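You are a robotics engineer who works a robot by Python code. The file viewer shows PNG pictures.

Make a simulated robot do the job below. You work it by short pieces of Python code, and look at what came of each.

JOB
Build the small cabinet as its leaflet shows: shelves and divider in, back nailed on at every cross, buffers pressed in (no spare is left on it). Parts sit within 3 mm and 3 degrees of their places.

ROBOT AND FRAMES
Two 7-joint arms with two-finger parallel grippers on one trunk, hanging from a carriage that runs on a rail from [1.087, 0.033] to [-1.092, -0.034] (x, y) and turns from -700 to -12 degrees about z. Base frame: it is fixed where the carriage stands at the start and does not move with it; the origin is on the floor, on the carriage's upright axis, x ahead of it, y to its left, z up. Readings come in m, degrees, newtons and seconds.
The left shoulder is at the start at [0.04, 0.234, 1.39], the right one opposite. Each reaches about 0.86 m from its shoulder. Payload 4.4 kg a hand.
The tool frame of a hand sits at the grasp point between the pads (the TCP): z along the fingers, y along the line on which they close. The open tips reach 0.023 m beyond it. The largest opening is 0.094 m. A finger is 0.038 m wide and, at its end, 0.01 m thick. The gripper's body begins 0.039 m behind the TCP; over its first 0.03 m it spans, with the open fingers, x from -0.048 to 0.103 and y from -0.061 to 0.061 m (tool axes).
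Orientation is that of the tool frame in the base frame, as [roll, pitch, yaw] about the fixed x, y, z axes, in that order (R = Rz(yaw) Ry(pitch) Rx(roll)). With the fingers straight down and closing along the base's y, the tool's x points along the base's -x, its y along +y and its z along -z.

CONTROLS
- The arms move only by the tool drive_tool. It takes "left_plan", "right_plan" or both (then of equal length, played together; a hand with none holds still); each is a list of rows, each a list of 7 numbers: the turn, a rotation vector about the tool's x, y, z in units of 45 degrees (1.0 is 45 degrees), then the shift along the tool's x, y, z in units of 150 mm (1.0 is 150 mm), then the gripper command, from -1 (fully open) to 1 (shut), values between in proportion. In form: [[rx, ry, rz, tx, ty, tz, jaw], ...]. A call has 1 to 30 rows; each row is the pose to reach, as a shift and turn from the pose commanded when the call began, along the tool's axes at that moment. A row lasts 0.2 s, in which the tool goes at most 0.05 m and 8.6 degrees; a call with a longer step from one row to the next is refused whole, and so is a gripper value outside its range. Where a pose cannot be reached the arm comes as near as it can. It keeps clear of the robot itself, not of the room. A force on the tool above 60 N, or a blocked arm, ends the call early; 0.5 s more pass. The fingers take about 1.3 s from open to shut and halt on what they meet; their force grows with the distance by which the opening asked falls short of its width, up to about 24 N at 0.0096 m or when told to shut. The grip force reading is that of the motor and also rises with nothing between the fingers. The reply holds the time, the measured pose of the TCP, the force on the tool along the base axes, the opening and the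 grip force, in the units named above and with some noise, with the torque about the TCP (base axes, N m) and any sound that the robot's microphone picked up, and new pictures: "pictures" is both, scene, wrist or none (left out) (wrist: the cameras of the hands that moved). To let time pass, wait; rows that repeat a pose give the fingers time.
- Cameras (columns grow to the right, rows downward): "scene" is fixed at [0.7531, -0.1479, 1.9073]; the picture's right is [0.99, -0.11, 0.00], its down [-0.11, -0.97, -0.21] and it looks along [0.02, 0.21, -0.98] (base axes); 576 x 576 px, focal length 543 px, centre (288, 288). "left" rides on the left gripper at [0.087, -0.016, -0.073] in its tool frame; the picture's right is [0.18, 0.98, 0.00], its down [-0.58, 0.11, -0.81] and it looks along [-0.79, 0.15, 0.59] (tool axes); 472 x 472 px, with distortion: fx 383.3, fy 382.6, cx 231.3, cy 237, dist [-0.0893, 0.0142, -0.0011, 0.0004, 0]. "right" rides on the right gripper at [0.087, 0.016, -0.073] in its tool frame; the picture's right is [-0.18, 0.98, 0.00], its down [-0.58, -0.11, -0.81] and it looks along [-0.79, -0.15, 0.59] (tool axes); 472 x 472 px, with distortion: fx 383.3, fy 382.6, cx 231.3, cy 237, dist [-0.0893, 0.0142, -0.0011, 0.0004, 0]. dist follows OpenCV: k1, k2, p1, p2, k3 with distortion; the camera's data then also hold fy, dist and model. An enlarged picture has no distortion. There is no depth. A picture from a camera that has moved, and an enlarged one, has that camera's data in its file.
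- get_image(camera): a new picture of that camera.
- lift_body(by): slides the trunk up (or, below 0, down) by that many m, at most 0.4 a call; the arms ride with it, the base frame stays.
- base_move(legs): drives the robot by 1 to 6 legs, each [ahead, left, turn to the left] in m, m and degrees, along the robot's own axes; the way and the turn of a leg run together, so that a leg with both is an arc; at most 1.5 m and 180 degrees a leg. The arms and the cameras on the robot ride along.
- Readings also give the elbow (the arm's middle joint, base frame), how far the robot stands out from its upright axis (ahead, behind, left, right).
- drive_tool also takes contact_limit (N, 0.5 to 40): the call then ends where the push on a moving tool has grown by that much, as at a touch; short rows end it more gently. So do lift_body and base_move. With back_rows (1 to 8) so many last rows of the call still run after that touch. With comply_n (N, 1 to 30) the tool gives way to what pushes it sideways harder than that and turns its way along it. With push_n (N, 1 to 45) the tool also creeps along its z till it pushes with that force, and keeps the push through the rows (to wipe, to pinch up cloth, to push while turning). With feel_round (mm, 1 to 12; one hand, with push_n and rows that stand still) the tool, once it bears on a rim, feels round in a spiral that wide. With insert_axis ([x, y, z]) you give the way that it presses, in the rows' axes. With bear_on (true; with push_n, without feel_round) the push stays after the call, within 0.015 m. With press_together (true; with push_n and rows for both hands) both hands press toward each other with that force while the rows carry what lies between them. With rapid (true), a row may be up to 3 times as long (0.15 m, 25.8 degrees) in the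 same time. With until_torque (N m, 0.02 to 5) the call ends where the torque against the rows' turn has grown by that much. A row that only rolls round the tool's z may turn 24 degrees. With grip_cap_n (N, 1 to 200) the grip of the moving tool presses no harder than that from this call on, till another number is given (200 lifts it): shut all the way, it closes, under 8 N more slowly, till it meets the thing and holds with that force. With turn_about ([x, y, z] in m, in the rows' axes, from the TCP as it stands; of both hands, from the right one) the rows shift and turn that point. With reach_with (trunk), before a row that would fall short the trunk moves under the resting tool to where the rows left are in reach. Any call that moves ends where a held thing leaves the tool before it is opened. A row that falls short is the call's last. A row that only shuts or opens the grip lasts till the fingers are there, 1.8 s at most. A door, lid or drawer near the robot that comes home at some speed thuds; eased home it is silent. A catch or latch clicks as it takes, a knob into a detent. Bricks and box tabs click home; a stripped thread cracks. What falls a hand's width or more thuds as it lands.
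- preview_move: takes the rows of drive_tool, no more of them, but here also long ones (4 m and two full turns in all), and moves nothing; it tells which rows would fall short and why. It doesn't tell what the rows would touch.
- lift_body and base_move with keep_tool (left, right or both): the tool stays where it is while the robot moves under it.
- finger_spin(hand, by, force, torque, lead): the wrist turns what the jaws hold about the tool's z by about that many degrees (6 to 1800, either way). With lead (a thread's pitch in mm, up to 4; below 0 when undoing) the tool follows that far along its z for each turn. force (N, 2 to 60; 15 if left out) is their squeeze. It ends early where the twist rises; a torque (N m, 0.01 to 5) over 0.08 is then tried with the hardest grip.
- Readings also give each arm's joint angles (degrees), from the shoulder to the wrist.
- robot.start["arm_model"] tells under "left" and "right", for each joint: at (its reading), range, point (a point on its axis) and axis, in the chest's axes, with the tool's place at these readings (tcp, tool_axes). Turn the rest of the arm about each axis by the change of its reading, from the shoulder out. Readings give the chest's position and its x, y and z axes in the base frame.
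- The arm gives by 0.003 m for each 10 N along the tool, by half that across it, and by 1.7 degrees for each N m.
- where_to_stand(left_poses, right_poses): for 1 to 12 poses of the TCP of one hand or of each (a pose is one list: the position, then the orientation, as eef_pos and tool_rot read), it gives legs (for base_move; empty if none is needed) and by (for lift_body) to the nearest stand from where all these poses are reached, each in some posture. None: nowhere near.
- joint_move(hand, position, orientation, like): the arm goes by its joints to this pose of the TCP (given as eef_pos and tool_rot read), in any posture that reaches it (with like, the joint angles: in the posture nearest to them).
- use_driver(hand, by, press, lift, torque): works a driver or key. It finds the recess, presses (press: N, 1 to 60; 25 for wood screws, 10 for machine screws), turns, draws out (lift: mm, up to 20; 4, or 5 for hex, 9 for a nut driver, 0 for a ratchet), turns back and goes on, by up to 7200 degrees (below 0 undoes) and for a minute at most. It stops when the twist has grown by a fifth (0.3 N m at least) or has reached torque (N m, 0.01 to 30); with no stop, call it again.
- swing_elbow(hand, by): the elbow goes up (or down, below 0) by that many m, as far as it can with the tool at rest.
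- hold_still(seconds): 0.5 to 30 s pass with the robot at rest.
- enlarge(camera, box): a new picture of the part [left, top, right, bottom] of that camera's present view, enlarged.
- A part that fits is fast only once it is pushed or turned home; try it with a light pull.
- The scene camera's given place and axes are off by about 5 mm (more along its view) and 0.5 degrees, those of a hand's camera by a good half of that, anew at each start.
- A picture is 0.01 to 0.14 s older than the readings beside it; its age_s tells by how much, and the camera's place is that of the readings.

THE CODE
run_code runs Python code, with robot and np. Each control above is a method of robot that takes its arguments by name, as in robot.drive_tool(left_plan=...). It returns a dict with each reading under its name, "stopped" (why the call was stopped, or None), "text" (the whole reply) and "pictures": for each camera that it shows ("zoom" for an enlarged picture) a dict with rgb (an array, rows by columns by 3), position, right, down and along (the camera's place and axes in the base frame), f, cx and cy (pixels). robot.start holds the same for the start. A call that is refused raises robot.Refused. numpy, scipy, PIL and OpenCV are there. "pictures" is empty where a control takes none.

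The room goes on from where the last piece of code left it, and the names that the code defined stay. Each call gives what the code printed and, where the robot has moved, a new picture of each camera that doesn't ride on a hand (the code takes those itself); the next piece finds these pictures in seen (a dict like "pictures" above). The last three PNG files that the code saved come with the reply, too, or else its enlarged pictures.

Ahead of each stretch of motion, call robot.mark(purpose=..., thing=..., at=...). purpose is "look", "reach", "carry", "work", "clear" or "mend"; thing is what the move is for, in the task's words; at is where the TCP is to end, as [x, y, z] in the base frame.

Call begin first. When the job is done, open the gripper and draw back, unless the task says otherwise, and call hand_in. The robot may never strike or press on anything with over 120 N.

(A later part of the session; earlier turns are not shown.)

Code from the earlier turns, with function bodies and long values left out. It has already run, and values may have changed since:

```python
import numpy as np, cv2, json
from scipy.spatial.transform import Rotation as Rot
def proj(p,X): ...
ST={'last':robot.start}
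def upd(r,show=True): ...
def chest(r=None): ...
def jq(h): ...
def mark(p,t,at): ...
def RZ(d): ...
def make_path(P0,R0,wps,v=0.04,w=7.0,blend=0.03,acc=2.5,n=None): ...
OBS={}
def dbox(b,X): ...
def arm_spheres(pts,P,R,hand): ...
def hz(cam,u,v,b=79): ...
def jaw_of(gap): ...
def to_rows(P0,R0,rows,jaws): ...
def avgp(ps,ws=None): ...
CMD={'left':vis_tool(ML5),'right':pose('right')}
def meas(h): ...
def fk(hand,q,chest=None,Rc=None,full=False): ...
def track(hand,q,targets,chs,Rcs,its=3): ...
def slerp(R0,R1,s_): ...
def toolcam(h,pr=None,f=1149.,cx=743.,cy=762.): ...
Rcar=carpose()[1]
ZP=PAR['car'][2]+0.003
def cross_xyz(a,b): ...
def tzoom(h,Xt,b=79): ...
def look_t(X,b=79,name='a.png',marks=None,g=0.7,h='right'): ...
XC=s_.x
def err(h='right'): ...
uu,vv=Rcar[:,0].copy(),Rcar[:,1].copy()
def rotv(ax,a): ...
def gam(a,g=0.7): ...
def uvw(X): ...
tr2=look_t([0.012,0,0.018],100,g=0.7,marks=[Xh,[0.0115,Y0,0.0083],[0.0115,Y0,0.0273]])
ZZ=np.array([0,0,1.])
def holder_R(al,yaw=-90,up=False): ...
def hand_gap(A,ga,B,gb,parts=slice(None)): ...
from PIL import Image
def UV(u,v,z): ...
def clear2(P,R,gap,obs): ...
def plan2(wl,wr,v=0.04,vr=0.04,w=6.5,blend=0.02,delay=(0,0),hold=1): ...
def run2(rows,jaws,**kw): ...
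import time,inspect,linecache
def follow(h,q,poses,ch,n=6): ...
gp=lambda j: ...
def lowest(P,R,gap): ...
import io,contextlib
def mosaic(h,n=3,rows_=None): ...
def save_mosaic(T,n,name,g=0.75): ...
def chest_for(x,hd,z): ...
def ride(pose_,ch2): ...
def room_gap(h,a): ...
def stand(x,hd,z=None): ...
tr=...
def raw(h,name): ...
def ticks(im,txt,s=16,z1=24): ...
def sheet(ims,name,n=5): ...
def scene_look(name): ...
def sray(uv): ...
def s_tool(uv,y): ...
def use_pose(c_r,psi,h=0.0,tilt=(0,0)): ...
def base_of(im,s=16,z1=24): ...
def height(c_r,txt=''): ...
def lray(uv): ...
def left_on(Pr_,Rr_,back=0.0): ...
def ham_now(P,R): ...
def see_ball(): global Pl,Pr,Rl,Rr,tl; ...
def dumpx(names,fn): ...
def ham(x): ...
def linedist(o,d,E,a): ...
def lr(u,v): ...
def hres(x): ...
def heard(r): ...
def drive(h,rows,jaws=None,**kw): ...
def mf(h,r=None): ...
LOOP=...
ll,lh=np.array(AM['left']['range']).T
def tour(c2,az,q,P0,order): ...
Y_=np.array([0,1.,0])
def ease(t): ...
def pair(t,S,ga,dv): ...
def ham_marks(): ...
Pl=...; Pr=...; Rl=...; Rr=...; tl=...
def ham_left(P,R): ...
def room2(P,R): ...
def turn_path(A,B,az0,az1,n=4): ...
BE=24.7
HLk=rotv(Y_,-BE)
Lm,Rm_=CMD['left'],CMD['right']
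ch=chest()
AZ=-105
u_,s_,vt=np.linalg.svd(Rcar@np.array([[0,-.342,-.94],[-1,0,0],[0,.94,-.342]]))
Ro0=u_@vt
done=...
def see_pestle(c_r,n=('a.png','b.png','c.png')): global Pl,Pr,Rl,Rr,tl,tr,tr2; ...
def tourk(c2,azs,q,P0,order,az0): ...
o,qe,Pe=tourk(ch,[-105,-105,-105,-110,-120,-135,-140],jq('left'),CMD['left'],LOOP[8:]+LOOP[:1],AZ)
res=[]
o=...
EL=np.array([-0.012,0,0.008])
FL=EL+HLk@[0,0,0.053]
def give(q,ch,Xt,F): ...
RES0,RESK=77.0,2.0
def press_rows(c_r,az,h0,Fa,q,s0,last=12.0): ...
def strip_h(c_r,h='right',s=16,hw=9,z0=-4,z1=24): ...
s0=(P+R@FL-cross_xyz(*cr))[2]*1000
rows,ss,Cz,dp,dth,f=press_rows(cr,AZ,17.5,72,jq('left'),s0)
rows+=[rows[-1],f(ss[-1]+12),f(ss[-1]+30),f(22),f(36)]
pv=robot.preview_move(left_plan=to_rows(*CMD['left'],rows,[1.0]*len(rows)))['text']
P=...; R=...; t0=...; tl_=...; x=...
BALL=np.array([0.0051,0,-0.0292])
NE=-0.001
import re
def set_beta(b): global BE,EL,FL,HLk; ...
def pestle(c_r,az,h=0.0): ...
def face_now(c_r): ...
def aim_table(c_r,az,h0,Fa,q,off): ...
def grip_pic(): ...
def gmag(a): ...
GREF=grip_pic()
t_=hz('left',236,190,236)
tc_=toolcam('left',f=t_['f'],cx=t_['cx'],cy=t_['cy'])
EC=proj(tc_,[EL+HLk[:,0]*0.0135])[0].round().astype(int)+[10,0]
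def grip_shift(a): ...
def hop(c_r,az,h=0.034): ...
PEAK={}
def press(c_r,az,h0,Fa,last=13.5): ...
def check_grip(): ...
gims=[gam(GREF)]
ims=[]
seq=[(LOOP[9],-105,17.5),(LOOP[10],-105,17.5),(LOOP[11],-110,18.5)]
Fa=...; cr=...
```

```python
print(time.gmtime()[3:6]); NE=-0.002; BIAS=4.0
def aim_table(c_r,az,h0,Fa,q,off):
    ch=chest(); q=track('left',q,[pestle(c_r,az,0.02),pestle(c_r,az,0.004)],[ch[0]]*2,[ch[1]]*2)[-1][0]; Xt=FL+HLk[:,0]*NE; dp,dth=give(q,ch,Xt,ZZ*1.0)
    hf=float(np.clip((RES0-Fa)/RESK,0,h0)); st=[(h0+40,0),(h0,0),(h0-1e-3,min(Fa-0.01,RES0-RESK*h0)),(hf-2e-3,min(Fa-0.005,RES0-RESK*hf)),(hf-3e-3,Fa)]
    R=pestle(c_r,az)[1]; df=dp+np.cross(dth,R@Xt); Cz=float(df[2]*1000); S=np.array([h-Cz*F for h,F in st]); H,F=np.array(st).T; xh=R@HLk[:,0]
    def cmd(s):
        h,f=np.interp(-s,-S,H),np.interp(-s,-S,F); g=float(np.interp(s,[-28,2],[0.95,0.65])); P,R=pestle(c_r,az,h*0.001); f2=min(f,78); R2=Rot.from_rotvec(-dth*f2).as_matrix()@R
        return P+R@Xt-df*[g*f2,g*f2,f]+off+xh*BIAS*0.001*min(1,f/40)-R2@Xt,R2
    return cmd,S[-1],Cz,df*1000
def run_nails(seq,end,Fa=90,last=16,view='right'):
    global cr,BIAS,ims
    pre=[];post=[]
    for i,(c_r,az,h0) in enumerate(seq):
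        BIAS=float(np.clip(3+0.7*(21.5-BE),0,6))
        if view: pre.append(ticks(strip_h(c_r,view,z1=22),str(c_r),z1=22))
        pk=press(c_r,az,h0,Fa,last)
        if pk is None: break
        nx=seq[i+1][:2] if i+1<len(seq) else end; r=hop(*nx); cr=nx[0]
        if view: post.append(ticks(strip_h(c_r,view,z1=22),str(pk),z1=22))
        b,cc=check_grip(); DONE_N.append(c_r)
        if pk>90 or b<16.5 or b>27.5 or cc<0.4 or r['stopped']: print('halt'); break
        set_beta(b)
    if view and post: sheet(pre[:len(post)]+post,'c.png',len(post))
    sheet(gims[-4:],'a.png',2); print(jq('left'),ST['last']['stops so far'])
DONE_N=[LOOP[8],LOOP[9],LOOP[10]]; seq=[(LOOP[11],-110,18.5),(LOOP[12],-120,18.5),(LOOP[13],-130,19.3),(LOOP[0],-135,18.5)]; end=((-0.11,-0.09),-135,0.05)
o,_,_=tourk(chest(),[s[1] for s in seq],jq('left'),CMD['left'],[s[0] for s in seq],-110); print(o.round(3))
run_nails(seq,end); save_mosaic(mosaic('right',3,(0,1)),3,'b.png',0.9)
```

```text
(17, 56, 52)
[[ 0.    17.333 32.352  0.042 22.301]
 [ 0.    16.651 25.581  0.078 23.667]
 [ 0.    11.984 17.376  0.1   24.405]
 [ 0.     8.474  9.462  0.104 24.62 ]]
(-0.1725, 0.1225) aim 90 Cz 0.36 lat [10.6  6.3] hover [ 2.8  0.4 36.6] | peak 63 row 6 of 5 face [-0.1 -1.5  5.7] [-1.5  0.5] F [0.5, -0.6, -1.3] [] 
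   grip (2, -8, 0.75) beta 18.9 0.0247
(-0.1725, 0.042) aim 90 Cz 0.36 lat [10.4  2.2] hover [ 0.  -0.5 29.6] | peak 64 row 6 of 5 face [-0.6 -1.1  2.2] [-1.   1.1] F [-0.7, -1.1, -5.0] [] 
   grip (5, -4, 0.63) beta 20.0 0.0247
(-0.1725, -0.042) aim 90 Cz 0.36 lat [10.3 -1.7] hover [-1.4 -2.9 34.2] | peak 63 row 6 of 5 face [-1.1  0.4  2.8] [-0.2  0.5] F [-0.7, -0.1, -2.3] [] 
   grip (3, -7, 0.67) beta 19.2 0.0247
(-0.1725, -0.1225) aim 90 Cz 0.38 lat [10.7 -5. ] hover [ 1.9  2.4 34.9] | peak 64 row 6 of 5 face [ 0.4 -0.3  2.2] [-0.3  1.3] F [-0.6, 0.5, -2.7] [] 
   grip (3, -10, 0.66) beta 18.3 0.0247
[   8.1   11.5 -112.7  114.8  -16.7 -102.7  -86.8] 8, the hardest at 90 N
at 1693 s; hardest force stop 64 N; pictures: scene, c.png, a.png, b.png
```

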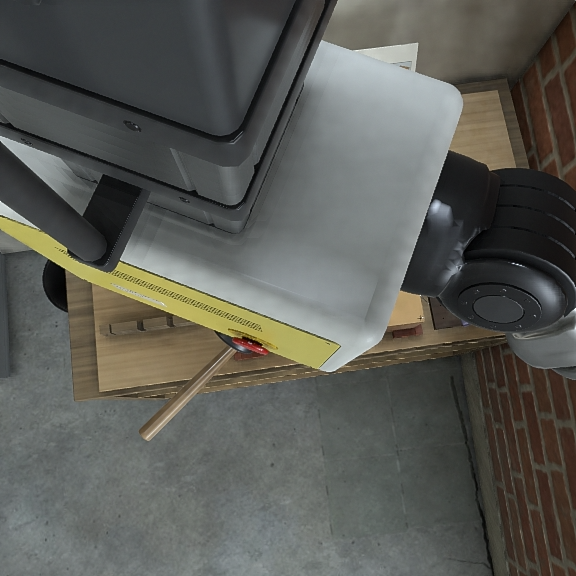

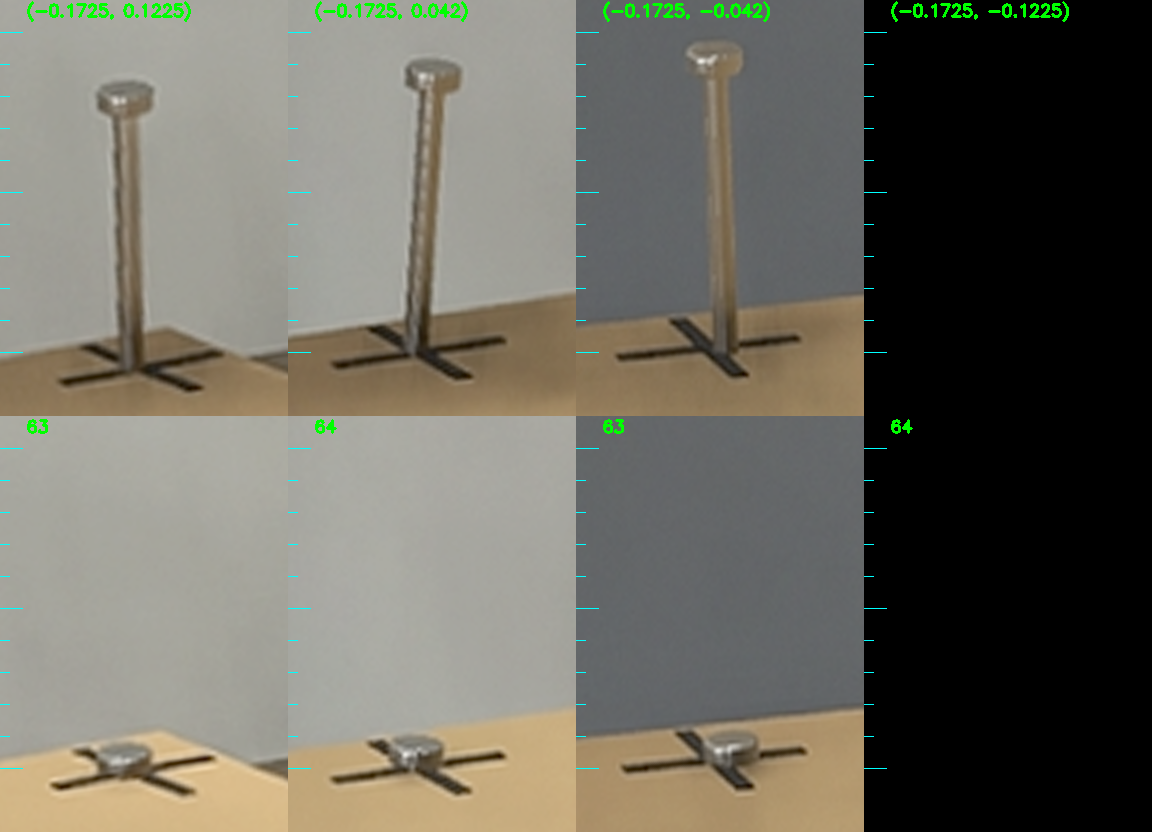

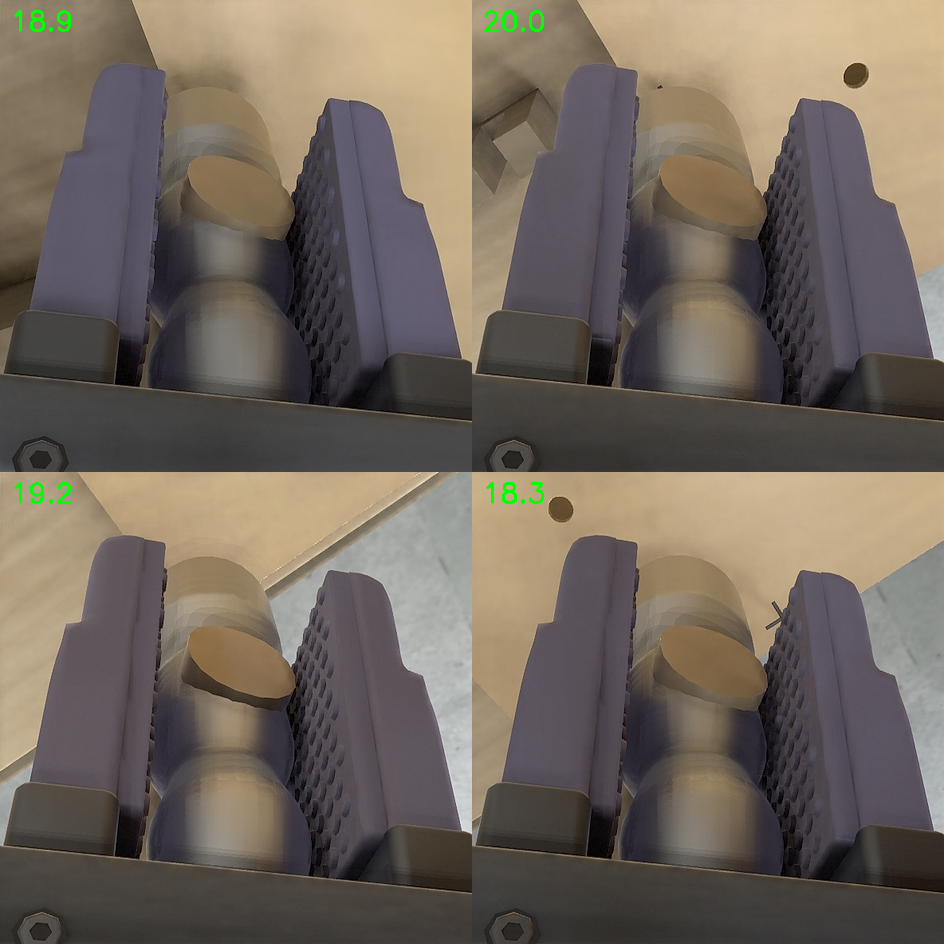

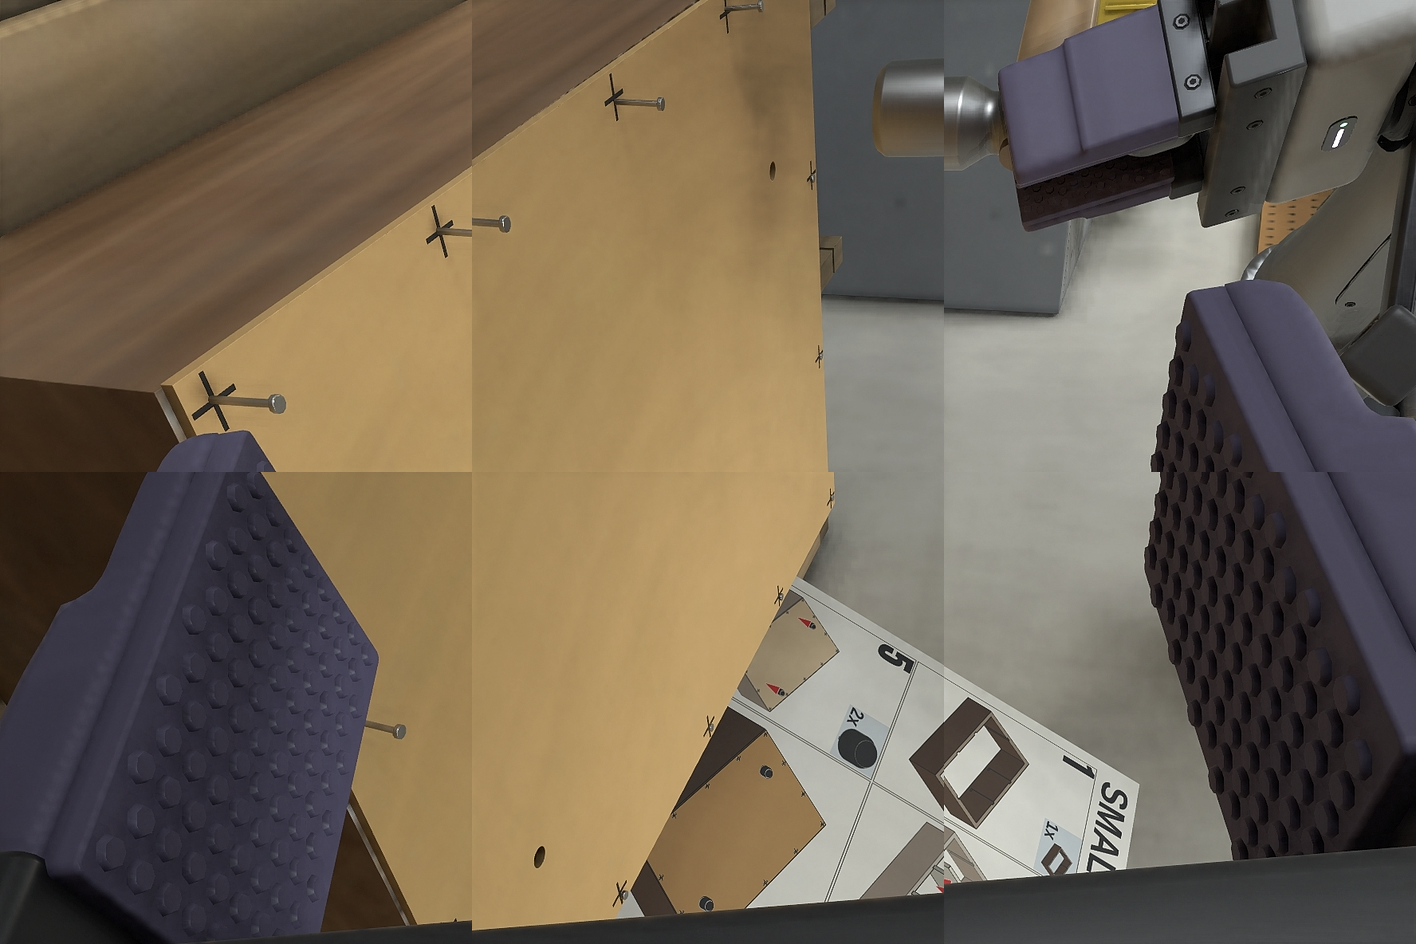

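```python
print(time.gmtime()[3:6]); set_beta(18.7)
def sweep(x,hd,z,extra=None):
    b=ST['last']['robot x, y, heading']; c0,Rc0=chest(); best={}
    for h in CMD:
        p,Rq,pts,axs=fk(h,jq(h),c0,Rc0,True); X,r_,nm=arm_spheres(pts,p,Rq,h)
        if extra is not None and h in extra: X=np.vstack([X,extra[h]]); r_=np.r_[r_,[0.016]*len(extra[h])]; nm=nm+['hammer']*len(extra[h])
        X=np.vstack([X,p+Rq@[0,0,0.023]]); r_=np.r_[r_,0.03]; nm=nm+['tips']
        for t in np.linspace(0,1,25):
            c2,R2=chest_for(b[0]+(x-b[0])*t,b[2]+(hd-b[2])*t,z); Y=c2+(X-c0)@Rc0@R2.T
            for k in ('wall','brick','leaflet','nails'):
                d=dbox(OBS[k],Y)-r_; i=d.argmin()
                if k not in best or d[i]<best[k][0]: best[k]=(round(float(d[i]),3),h,nm[i])
    return best
X0=ST['last']['robot x, y, heading'][0]; sw=sweep(X0,-35,1.56,{'left':ham_left(*CMD['left'])}); print(sw,chest()[0])
seq=[(LOOP[1],-180,14),(LOOP[2],-180,15),(LOOP[3],-180,16),(LOOP[4],-180,16.7),(LOOP[5],-180,14.2),(LOOP[6],-180,16),(LOOP[7],-180,14),(LOOP[8],-180,1.8)]
c2=chest_for(X0,-35,1.56); o,_,_=tourk(c2,[s[1] for s in seq],jq('left'),ride(CMD['left'],c2),[s[0] for s in seq],-135-97.6); print(o.round(3))
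def strip_h(c_r,h='right',s=16,hw=9,z0=-4,z1=24):
    P,R=avgp(list(meas(h))); c=cross_xyz(*c_r); c[2]=ZP; t=tzoom(h,R.T@(c+ZZ*0.01-P),79); o=P+R@t['position']; a=np.cross(c-o,ZZ); a/=np.linalg.norm(a)
    A,Z=np.meshgrid(np.arange(-hw,hw,1/s),np.arange(z1,z0,-1/s)); Xw=c+(A.reshape(-1,1)*a+Z.reshape(-1,1)*ZZ)*0.001; p=proj(t,(Xw-P)@R).reshape(A.shape+(2,)).astype(np.float32)
    return cv2.remap(t['rgb'],p[...,0],p[...,1],cv2.INTER_CUBIC)
if min(v[0] for v in sw.values())>0.03 and (o[:7,0]<0.002).all() and o[:7,1].min()>5 and o[:7,3].min()>0.02:
    mark('carry','hammer',pestle(LOOP[1],-180,0.034)[0]); r=robot.lift_body(by=float(1.56-chest()[0][2])); upd(r,False); print(r['stopped'])
    stand(X0,-35); print(uvw(CMD['left'][0]),uvw(CMD['right'][0]),jq('left'),jq('right')); b,cc=check_grip()
    o,_,_=tourk(chest(),[s[1] for s in seq],jq('left'),CMD['left'],[s[0] for s in seq],-232); print(o.round(3))
    if abs(ST['last']['robot x, y, heading'][2]+35)<4 and b>16:
        r=hop(LOOP[1],-180); print(r['stopped'],jq('left')); raw('right','r0.png')
        if not r['stopped']: run_nails(seq[:4],(LOOP[5],-180),88,15.5)
    save_mosaic(mosaic('right',3,(0,1)),3,'b.png',0.9)
```

```text
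(17, 59, 35)
{'wall': (0.124, 'left', 'elbow'), 'brick': (0.101, 'right', 'wrist'), 'leaflet': (0.088, 'left', 'elbow'), 'nails': (0.087, 'left', 'hammer')} [0.7095 0.0216 1.4914]
[[ 0.    16.347 10.511  0.098 23.122]
 [ 0.    19.861 17.84   0.098 23.012]
 [ 0.    25.201 23.918  0.098 22.194]
 [ 0.    31.29  28.155  0.098 20.736]
 [ 0.    32.475 37.791  0.098 20.008]
 [ 0.    28.938 47.004  0.052 18.422]
 [ 0.    28.715 54.675  0.01  15.913]
 [ 0.    26.464 50.235  0.008 18.021]]
at 1693 s; pictures: none, as the robot has not moved
```

```python
print(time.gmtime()[3:6])
mark('carry','hammer',pestle(LOOP[1],-180,0.034)[0]); r=robot.lift_body(by=float(1.56-chest()[0][2])); upd(r,False); print(r['stopped'])
stand(X0,-35); print(uvw(CMD['left'][0]),uvw(CMD['right'][0]),jq('left'),jq('right')); b,cc=check_grip()
o,_,_=tourk(chest(),[s[1] for s in seq],jq('left'),CMD['left'],[s[0] for s in seq],-232); print(o.round(3))
if abs(ST['last']['robot x, y, heading'][2]+35)<4 and b>16 and o[:5,3].min()>0.03 and o[:5,0].max()<0.002:
    r=hop(LOOP[1],-180); print(r['stopped'],jq('left'),ST['last']['left_elbow']); raw('right','r0.png')
    if not r['stopped']: run_nails(seq[:4],(LOOP[5],-180),88,15.5)
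    for az in (-180,-160,-140,-120):
        o,_,_=tourk(chest(),[-180,(az-180)/2,az,az],jq('left'),CMD['left'],[s[0] for s in seq[4:]],-180); print(az,o[:,1:4].round(3).tolist())
    print(ST['last']['left_elbow'])
save_mosaic(mosaic('right',3,(0,1)),3,'b.png',0.9)
```

```text
(17, 59, 50)
None
base [0.7103, 0.0246, -36.9] None
[-156.1 -104.9 1068.6] [-264.9 -424.6 1074.9] [   8.4   11.5 -113.   114.9  -16.5 -102.7  -86.5] [-19.2  59.8 -30.4  95.  111.4 -86.6 -42.4]
   grip (3, -11, 0.57) beta 18.0 0.0247
[[ 0.    15.805 10.316  0.098 23.087]
 [ 0.    19.288 17.917  0.098 22.987]
 [ 0.    24.652 24.288  0.098 22.182]
 [ 0.    30.81  28.81   0.098 20.729]
 [ 0.    31.784 38.319  0.098 20.005]
 [ 0.    28.349 47.393  0.055 18.42 ]
 [ 0.    28.235 54.915  0.014 15.913]
 [ 0.    26.233 50.137  0.013 18.015]]
None [ -2.   13.1 -88.8  99.4 -16.6 -97.9 -53.1] [0.9044, 0.2395, 1.1892]
(-0.09, -0.1225) aim 88 Cz 0.37 lat [  0.3 -10.8] hover [ 2.1  1.5 32.4] | peak 63 row 6 of 5 face [0.3 0.9 3.8] [0.3 1.1] F [1.0, 2.1, -4.8] [] 
   grip (6, -4, 0.61) beta 20.0 0.0247
(0.0, -0.1225) aim 88 Cz 0.36 lat [  4.6 -11.3] hover [-3.4 -0.2 34. ] | peak 63 row 6 of 5 face [-1.1  0.6  3.3] [0.3 0.9] F [1.5, 1.6, -5.5] [] 
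   grip (3, -6, 0.61) beta 19.5 0.0247
(0.09, -0.1225) aim 88 Cz 0.37 lat [  8.6 -12.1] hover [-0.3 -2.7 34.6] | peak 63 row 6 of 5 face [-4.2  0.4  4.5] [0.2 1.2] F [-1.6, 0.4, -1.3] [] 
   grip (7, -5, 0.59) beta 19.8 0.0247
(0.1725, -0.1225) aim 88 Cz 0.38 lat [ 12.6 -12.6] hover [ 0.5  0.5 31.7] | peak 64 row 6 of 5 face [-4.4 -0.5  2.7] [0.8 1.3] F [0.6, -0.2, -3.2] [] 
   grip (6, -6, 0.68) beta 19.5 0.0247
[  7.8  43.3 -74.6 110.5   0.3 -78.7 -64.6] 12, the hardest at 90 N
-180 [[32.153, 37.899, 0.098], [28.733, 46.961, 0.054], [28.626, 54.472, 0.013], [26.678, 49.724, 0.011]]
-160 [[32.153, 37.899, 0.098], [28.946, 45.774, 0.055], [28.515, 52.528, 0.013], [26.458, 47.927, 0.011]]
-140 [[32.153, 37.899, 0.098], [29.248, 44.558, 0.056], [28.793, 50.524, 0.013], [26.414, 46.204, 0.01]]
-120 [[32.153, 37.899, 0.098], [29.628, 43.337, 0.057], [29.423, 48.497, 0.012], [26.552, 44.554, 0.008]]
[1.0613, 0.3456, 1.2691]
at 1715 s; hardest force stop 64 N; pictures: scene, c.png, a.png, b.png
```

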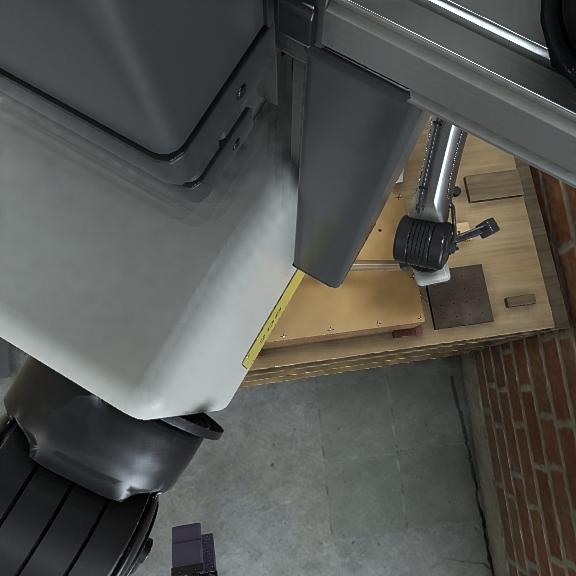

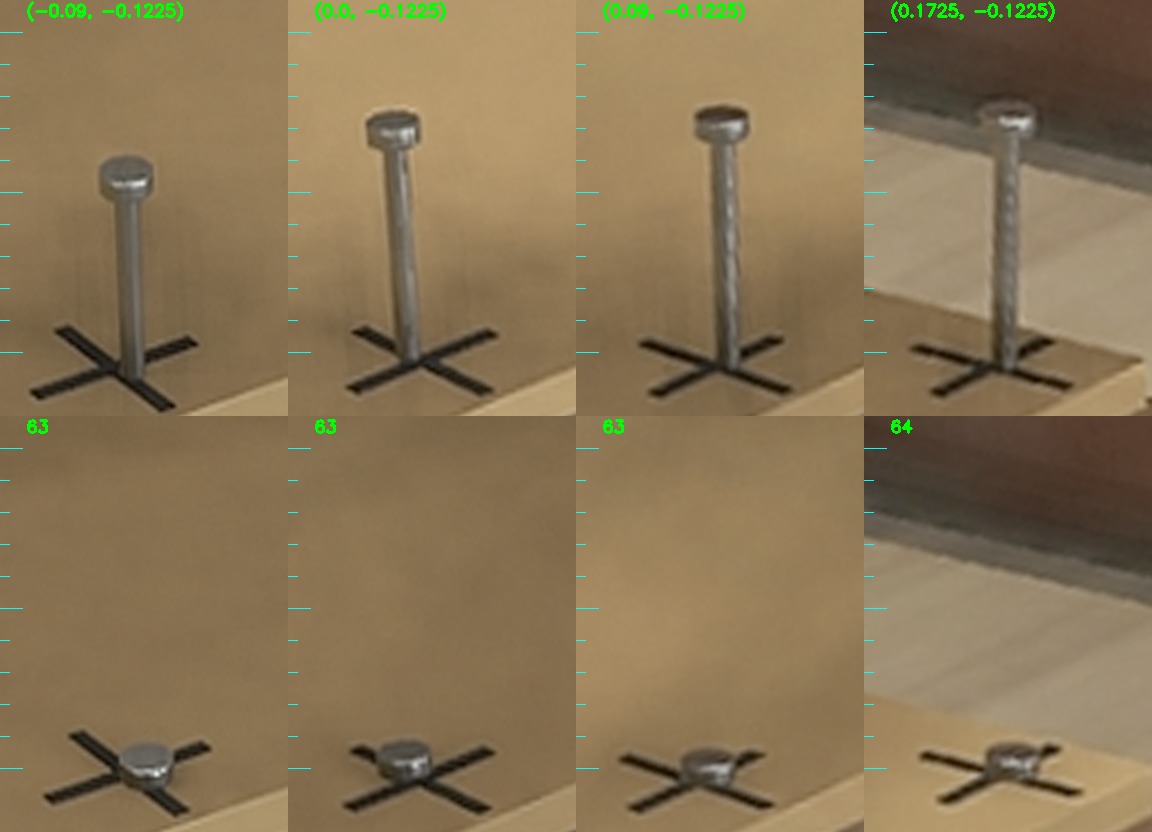

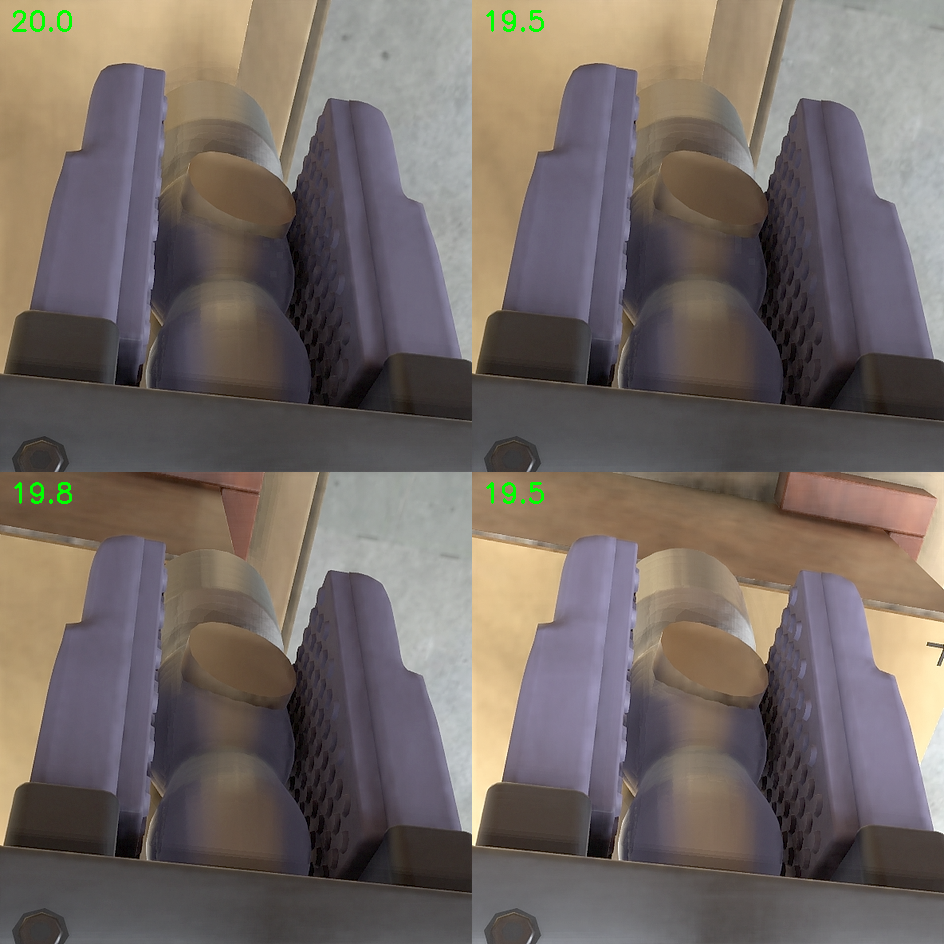

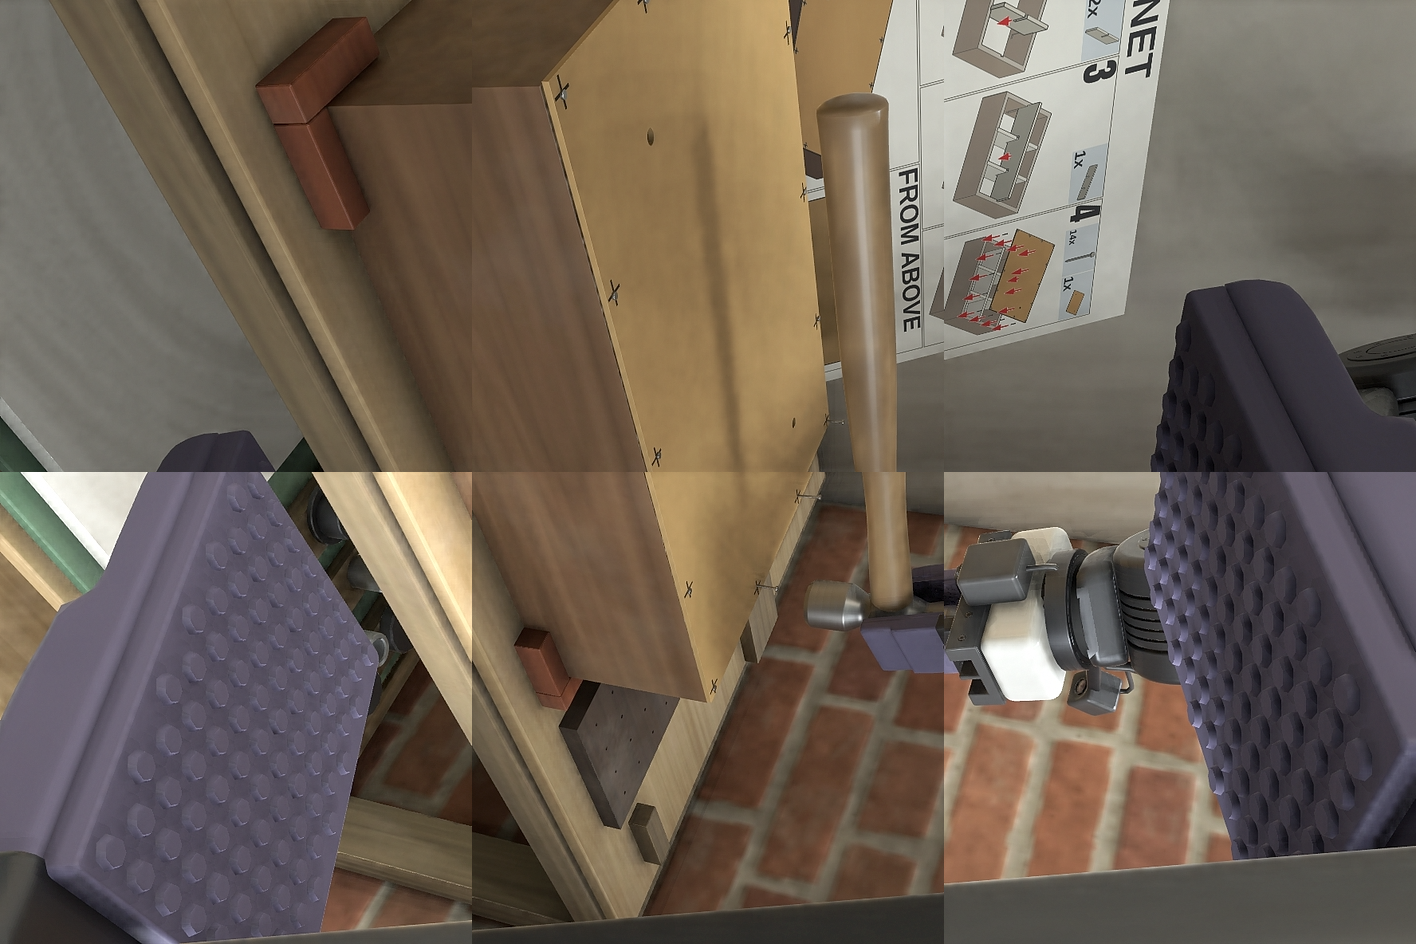

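```python
print(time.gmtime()[3:6]); set_beta(17.4); BIAS=5.8
def check_grip(): gims.append(gam(grip_pic())); return BE,1.0
pre=[];post=[]
def one(c_r,az,h0,Fa,last,nx):
    pre.append(ticks(strip_h(c_r,z1=22),str(c_r),z1=22)); pk=press(c_r,az,h0,Fa,last)
    if pk is None or pk>90: return False
    r=hop(*nx); post.append(ticks(strip_h(c_r,z1=22),str(pk),z1=22)); check_grip(); print('   elbow',r['left_elbow'],r['stopped'] or ''); return not r['stopped']
ok=one(LOOP[5],-180,14.2,88,15.5,(LOOP[6],-180))
if ok:
    o,_,_=tourk(chest(),[-180]*3,jq('left'),CMD['left'],LOOP[6:9],-180); print(o.round(3))
    if o[:,3].min()<0.025:
        mark('reach','nail',CMD['left'][0]); r=robot.swing_elbow(hand='left',by=-0.035); upd(r,False); print('swing',r['left_elbow'],r['stopped'],(err('left')*1000).round(1))
        o,_,_=tourk(chest(),[-180]*3,jq('left'),CMD['left'],LOOP[6:9],-180); print(o.round(3))
    ok=o[:,3].min()>0.015 and o[:,0].max()<0.002
if ok: ok=one(LOOP[6],-180,16,88,15.5,(LOOP[7],-180))
if ok: ok=one(LOOP[7],-180,14,88,15.5,(LOOP[8],-180,0.026))
if ok: ok=one(LOOP[8],-180,1.8,82,12,((0.07,0.02),-180,0.07))
sheet(pre[:len(post)]+post,'c.png',len(post)); sheet(gims[-4:],'a.png',2); print(ok,jq('left'),ST['last']['stops so far'])
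sheet([ticks(strip_h(c_r,z0=-4,z1=8),'%d'%i,z1=8) for i,c_r in enumerate(LOOP)],'b.png',5); save_mosaic(mosaic('right',3,(0,1)),3,'b0.png',0.9)
ps=robot.get_image(camera='scene')['pictures']['scene']; zs=dict(robot.enlarge(camera='scene',box=[400,150,560,310])['pictures']['zoom']); Image.fromarray(gam(zs['rgb'],0.8)).resize((1152,1152),Image.BICUBIC).save('s0.png')
Image.open('c.png').save('c.png'); Image.open('a.png').save('a.png'); Image.open('b.png').save('b.png')
def right_on(Pl_,Rl_,s,psi,back=0.0,yaw=0.0):
    t=np.radians(psi); xh=np.array([-np.cos(t),0,np.sin(t)]); zh=np.array([0,-1.,0]); H=np.c_[xh,np.cross(zh,xh),zh]; e=np.array([0,0,0.007])+xh*s
    R=Rl_@HLk@rotv([0,0,1],yaw)@H.T; return Pl_+Rl_@EL-R@e-R[:,2]*back,R
for yaw in (10,-10):
    print('yaw',yaw,'tail dir',(Rcar.T@CMD['left'][1]@HLk@rotv([0,0,1],yaw)@[-1,0,0]).round(2))
    for psi in (0,8,15): print('  ',psi,[(s,round(min(hand_gap(CMD['left'],0.025,right_on(*CMD['left'],s,psi,b_,yaw),0.04) for b_ in (0,0.02,0.04))*1000)) for s in (0.075,0.083,0.09,0.1)])
```

```text
(18, 2, 37)
(0.1725, -0.042) aim 88 Cz 0.36 lat [11.9 -9.7] hover [ 6.8 -0.4 34.3] | peak 64 row 6 of 5 face [-3.9  0.   2.4] [-0.1  1.9] F [-0.9, 0.0, -2.7] [] 
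   elbow [1.0663, 0.4097, 1.3168] 
[[ 0.    28.497 47.308  0.052 18.599]
 [ 0.    28.384 54.851  0.011 16.045]
 [ 0.    26.256 50.166  0.009 18.144]]
swing [0.9338, 0.4331, 1.2827] None [ 2.1 -1.1  0.6]
[[ 0.    28.587 35.562  0.021 22.065]
 [ 0.    28.474 42.758 -0.026 19.032]
 [ 0.    23.17  37.728 -0.031 19.983]]
False [-25.7  41.2 -36.3 114.2  -5.1 -68.2 -88.2] 13, the hardest at 90 N
yaw 10 tail dir [-0.98  0.17 -0.  ]
   0 [(0.075, 1), (0.083, 7), (0.09, 14), (0.1, 20)]
   8 [(0.075, 1), (0.083, 6), (0.09, 13), (0.1, 22)]
   15 [(0.075, 1), (0.083, 4), (0.09, 11), (0.1, 20)]
yaw -10 tail dir [-0.98 -0.17 -0.  ]
   0 [(0.075, -6), (0.083, 0), (0.09, 7), (0.1, 16)]
   8 [(0.075, -1), (0.083, 7), (0.09, 13), (0.1, 23)]
   15 [(0.075, 1), (0.083, 7), (0.09, 13), (0.1, 23)]
at 1720 s; hardest force stop 64 N; pictures: scene, c.png, a.png, b.png
```

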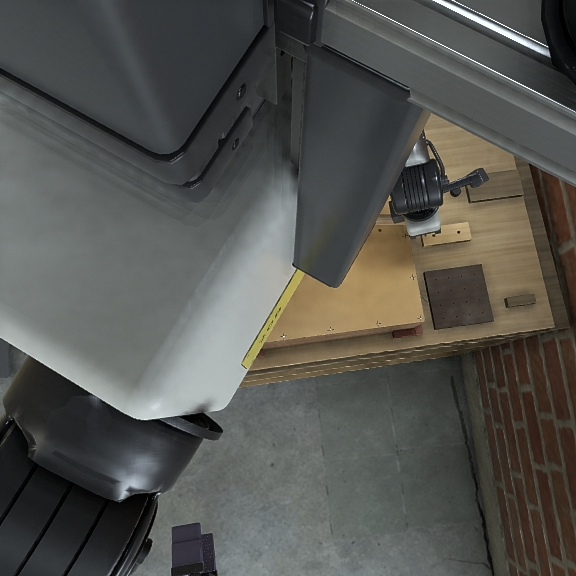

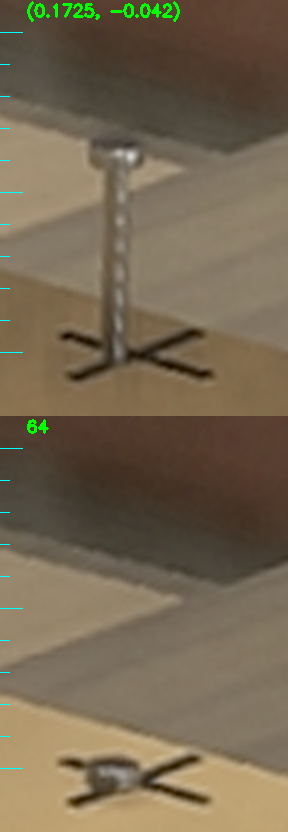

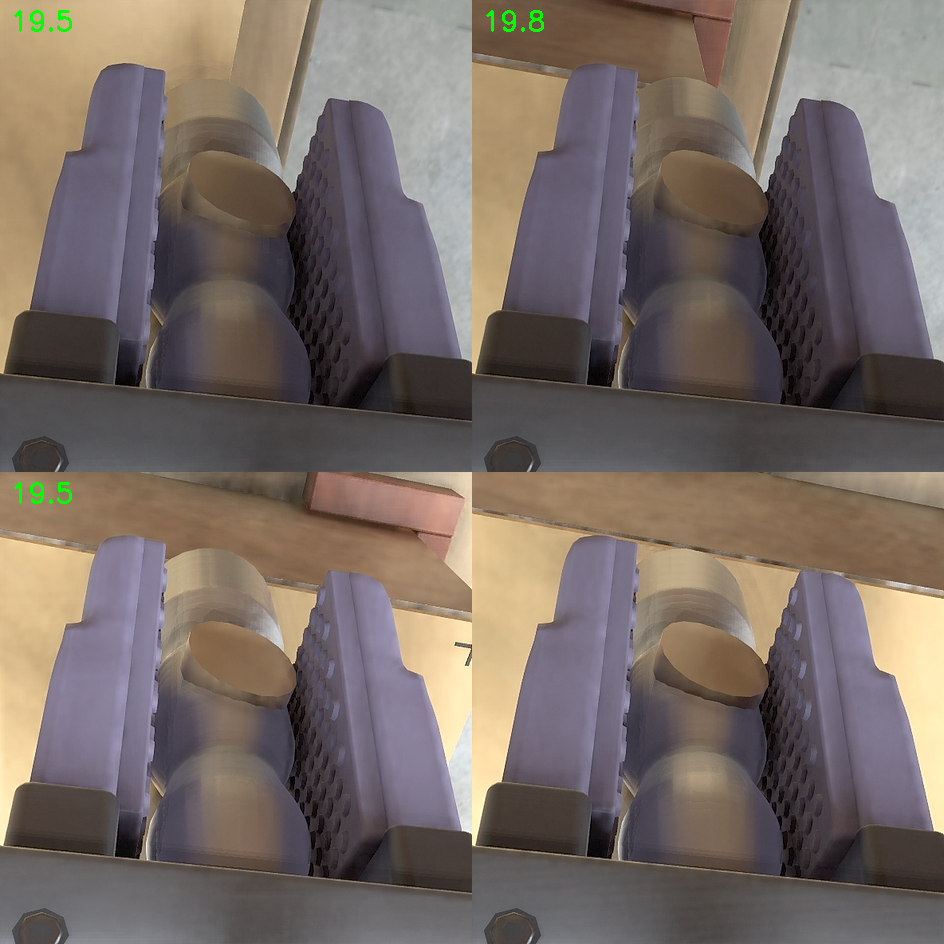

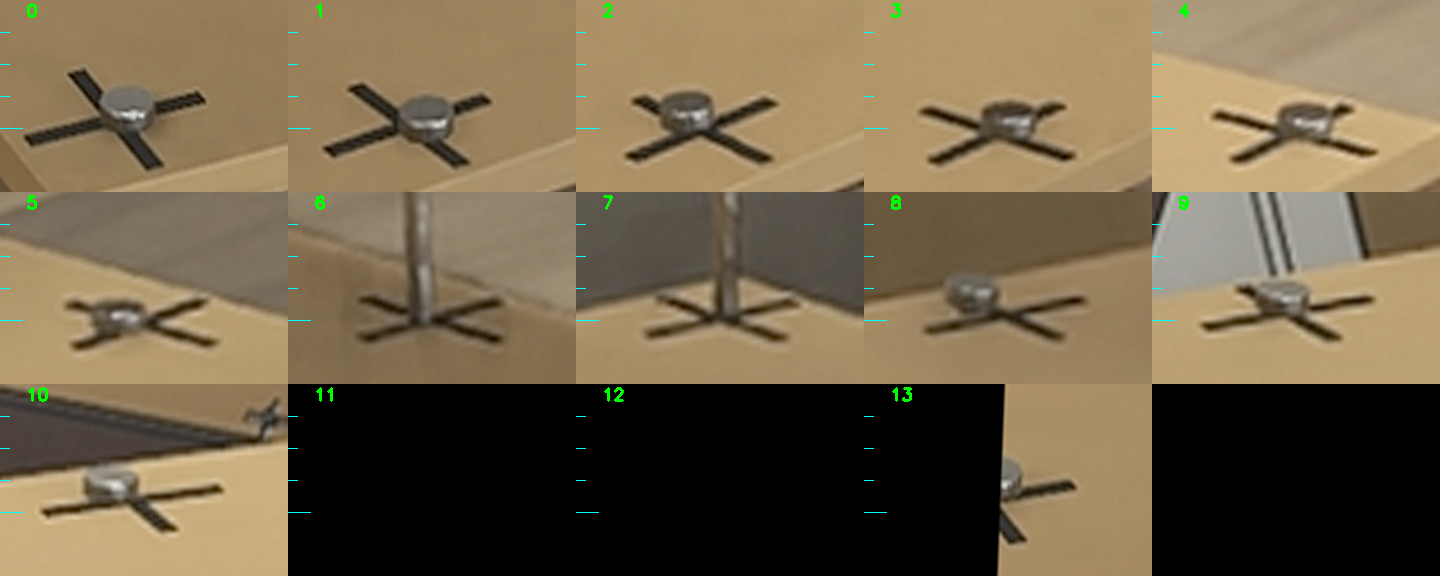

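```python
print(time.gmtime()[3:6]); ch=chest(); q=jq('left').copy(); P,R=CMD['left']; z0=fk('left',q,*ch,True)[2][3][2]; prev=None; opts=[]
for i in range(60):
    p,Rq,pts,axs=fk('left',q,*ch,True); J=np.vstack([np.cross(axs,p-pts).T,axs.T]); n=np.linalg.svd(J)[2][-1]
    if prev is None: n=n*np.sign(fk('left',q+n,*ch,True)[2][3][2]-pts[3][2])
    else: n=n*np.sign(n@prev)
    prev=n; q=track('left',q+n*3,[(P,R)],[ch[0]],[ch[1]])[0][0]; el=fk('left',q,*ch,True)[2][3]
    if i%5==4:
        o,_,_=tourk(ch,[-180]*3,q,(P,R),LOOP[6:9],-180); print(el.round(3),q.round(0),o[:,3].round(3),o[:,1].min().round(0)); opts.append((el[2]-z0,o[:,3].min(),o[:,1].min(),o[:,0].max()))
good=[x for x in opts if x[1]>0.03 and x[2]>8 and x[3]<0.002]; ok=False
if good:
    mark('mend','nail',CMD['left'][0]); r=robot.swing_elbow(hand='left',by=float(good[0][0])); upd(r,False); print('swing',round(good[0][0],3),r['left_elbow'],r['stopped'],(err('left')*1000).round(1))
    o,_,_=tourk(chest(),[-180]*3,jq('left'),CMD['left'],LOOP[6:9],-180); print(o.round(3)); ok=o[:,3].min()>0.012 and o[:,0].max()<0.002
pre=[];post=[]
if ok: ok=one(LOOP[6],-180,16,88,15.5,(LOOP[7],-180))
if ok: ok=one(LOOP[7],-180,14,88,15.5,(LOOP[8],-180,0.026))
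if ok: ok=one(LOOP[8],-180,1.8,82,12,((0.07,0.0),-180,0.07))
print(ok,jq('left'),ST['last']['stops so far'])
if post:
    save_mosaic(mosaic('right',3,(0,1)),3,'b0.png',0.9)
    zs=dict(robot.enlarge(camera='scene',box=[400,150,560,310])['pictures']['zoom']); Image.fromarray(gam(zs['rgb'],0.8)).resize((1152,1152),Image.BICUBIC).save('s0.png')
    sheet(gims[-2:],'a.png',2); sheet(pre[:len(post)]+post,'c.png',len(post))
    # where to hand the hammer back, at the stand by the rests
    c2=chest_for(X0,62.5,1.49); A=ride(CMD['left'],c2); Bm=ride(CMD['right'],c2); print(uvw(A[0]),uvw(Bm[0])); res=[]
    for u0 in (-30,30,80):
      for v0 in (-40,10,60):
        for az in (-80,-100):
          for tl_ in (0,20):
            Rh=rotv(vv,-tl_)@holder_R(0,-90+az); Rl2=Rh@HLk.T; L=(UV(u0,v0,1015)-Rl2@EL,Rl2); G=right_on(*L,0.086,8,0,10); G0=right_on(*L,0.086,8,0.07,10)
            a=follow('left',jq('left'),[A,L,(L[0]-Rl2[:,2]*0.08,Rl2)],c2); b=follow('right',jq('right'),[Bm,G0,G],c2)
            ok_=max(a['err'],b['err'])<0.002 and a['Q'][:,1].min()>-4 and min(a['mg'],b['mg'])>8 and min(room_gap('left',a),room_gap('right',b))>0.02 and lowest(*G,0.04)>0.9
            if ok_: res.append((a['tr']+b['tr'],u0,v0,az,tl_,a['q'].round(0),b['q'].round(0)))
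    for r_ in sorted(res,key=lambda r:r[0])[:6]: print(r_)
```

```text
(18, 3, 54)
[0.975 0.433 1.293] [-20.  46. -46. 114.  -4. -69. -80.] [ 0.024 -0.021 -0.026] 26.0
[1.011 0.426 1.302] [-12.  50. -56. 114.  -3. -70. -73.] [ 0.031 -0.011 -0.016] 26.0
[1.042 0.415 1.31 ] [ -5.  53. -67. 114.  -2. -70. -66.] [ 0.042  0.001 -0.002] 26.0
[1.07  0.402 1.317] [  4.  54. -77. 114.  -1. -70. -60.] [0.056 0.015 0.013] 26.0
[1.095 0.386 1.324] [ 12.  55. -88. 114.  -0. -70. -54.] [0.073 0.03  0.031] 26.0
[1.117 0.368 1.331] [ 21.  55. -99. 114.   0. -70. -48.] [0.092 0.047 0.052] 26.0
[1.139 0.347 1.338] [  29.   53. -110.  114.    1.  -70.  -42.] [0.099 0.068 0.075] 26.0
[1.158 0.321 1.345] [  37.   51. -120.  114.    2.  -70.  -35.] [0.099 0.087 0.087] 22.0
[1.176 0.29  1.352] [  44.   47. -131.  114.    3.  -70.  -28.] [0.099 0.087 0.087] 12.0
[1.192 0.254 1.359] [  51.   43. -140.  114.    4.  -69.  -20.] [0.099 0.087 0.087] 2.0
[1.2   0.225 1.364] [  55.   39. -147.  114.    5.  -69.  -14.] [0.099 0.087 0.087] 0.0
[1.2   0.225 1.364] [  55.   39. -147.  114.    5.  -69.  -14.] [0.099 0.087 0.087] 0.0
swing 0.04 [1.0829, 0.3971, 1.3228] None [ 2.5 -0.9  0.5]
[[ 0.    28.844 47.809  0.063 18.012]
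 [ 0.    28.727 55.241  0.022 15.623]
 [ 0.    26.578 50.485  0.021 17.877]]
(0.1725, 0.042) aim 88 Cz 0.34 lat [11.  -5.9] hover [ 2.6  0.8 34.3] | peak 64 row 6 of 5 face [-3.2 -1.2  4.5] [-1.   1.6] F [-1.2, -0.6, -1.4] [] 
   elbow [1.0804, 0.4369, 1.3654] 
(0.1725, 0.1225) aim 88 Cz 0.33 lat [10.4 -1.8] hover [ 3.8  0.1 32.7] | peak 63 row 5 of 4 face [-2.3 -2.5  4.5] [-0.1  1.5] F [0.1, -0.3, -2.6] [] 
   elbow [1.0427, 0.4366, 1.3294] 
(0.09, 0.1225) aim 82 Cz 0.32 lat [ 6.1 -1.7] hover [-0.   0.6 25. ] | peak 66 row 5 of 4 face [-2.5 -3.   2.5] [0.2 1.5] F [-0.3, 0.6, 1.8] [] 
   elbow [1.0287, 0.3758, 1.2708] 
True [ -0.6  43.9 -81.3 121.6  -9.4 -87.3 -57.1] 16, the hardest at 90 N
[-247.2  130.9  947.6] [ 226.7 -136.2 1002.9]
(np.float64(286.6971903340228), 30, 60, -100, 20, array([  10.,   10.,  -89.,  127.,  -16., -105.,  -74.]), array([-31.,  39., -34., 113., 101., -42., -27.]))
(np.float64(287.9208592787678), 80, 60, -100, 20, array([  13.,    4.,  -87.,  119.,  -13., -104.,  -74.]), array([-30.,  43., -30., 111., 108., -46., -30.]))
(np.float64(296.1032591153624), -30, 60, -100, 20, array([   6.,   19.,  -91.,  134.,  -21., -104.,  -74.]), array([-32.,  34., -38., 114.,  91., -39., -22.]))
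(np.float64(303.00195431900477), 30, 10, -100, 20, array([   6.,    6.,  -93.,  124.,  -22., -106.,  -73.]), array([-38.,  42., -32., 114., 106., -41., -36.]))
(np.float64(304.9520677099624), -30, 10, -100, 20, array([   2.,   14.,  -95.,  131.,  -28., -106.,  -73.]), array([-39.,  37., -37., 114.,  96., -38., -32.]))
(np.float64(312.1262005548165), 80, 10, -100, 20, array([   9.,   -0.,  -91.,  117.,  -18., -105.,  -73.]), array([-38.,  46., -27., 112., 114., -45., -39.]))
at 1732 s; hardest force stop 66 N; pictures: scene, s0.png, a.png, c.png
```

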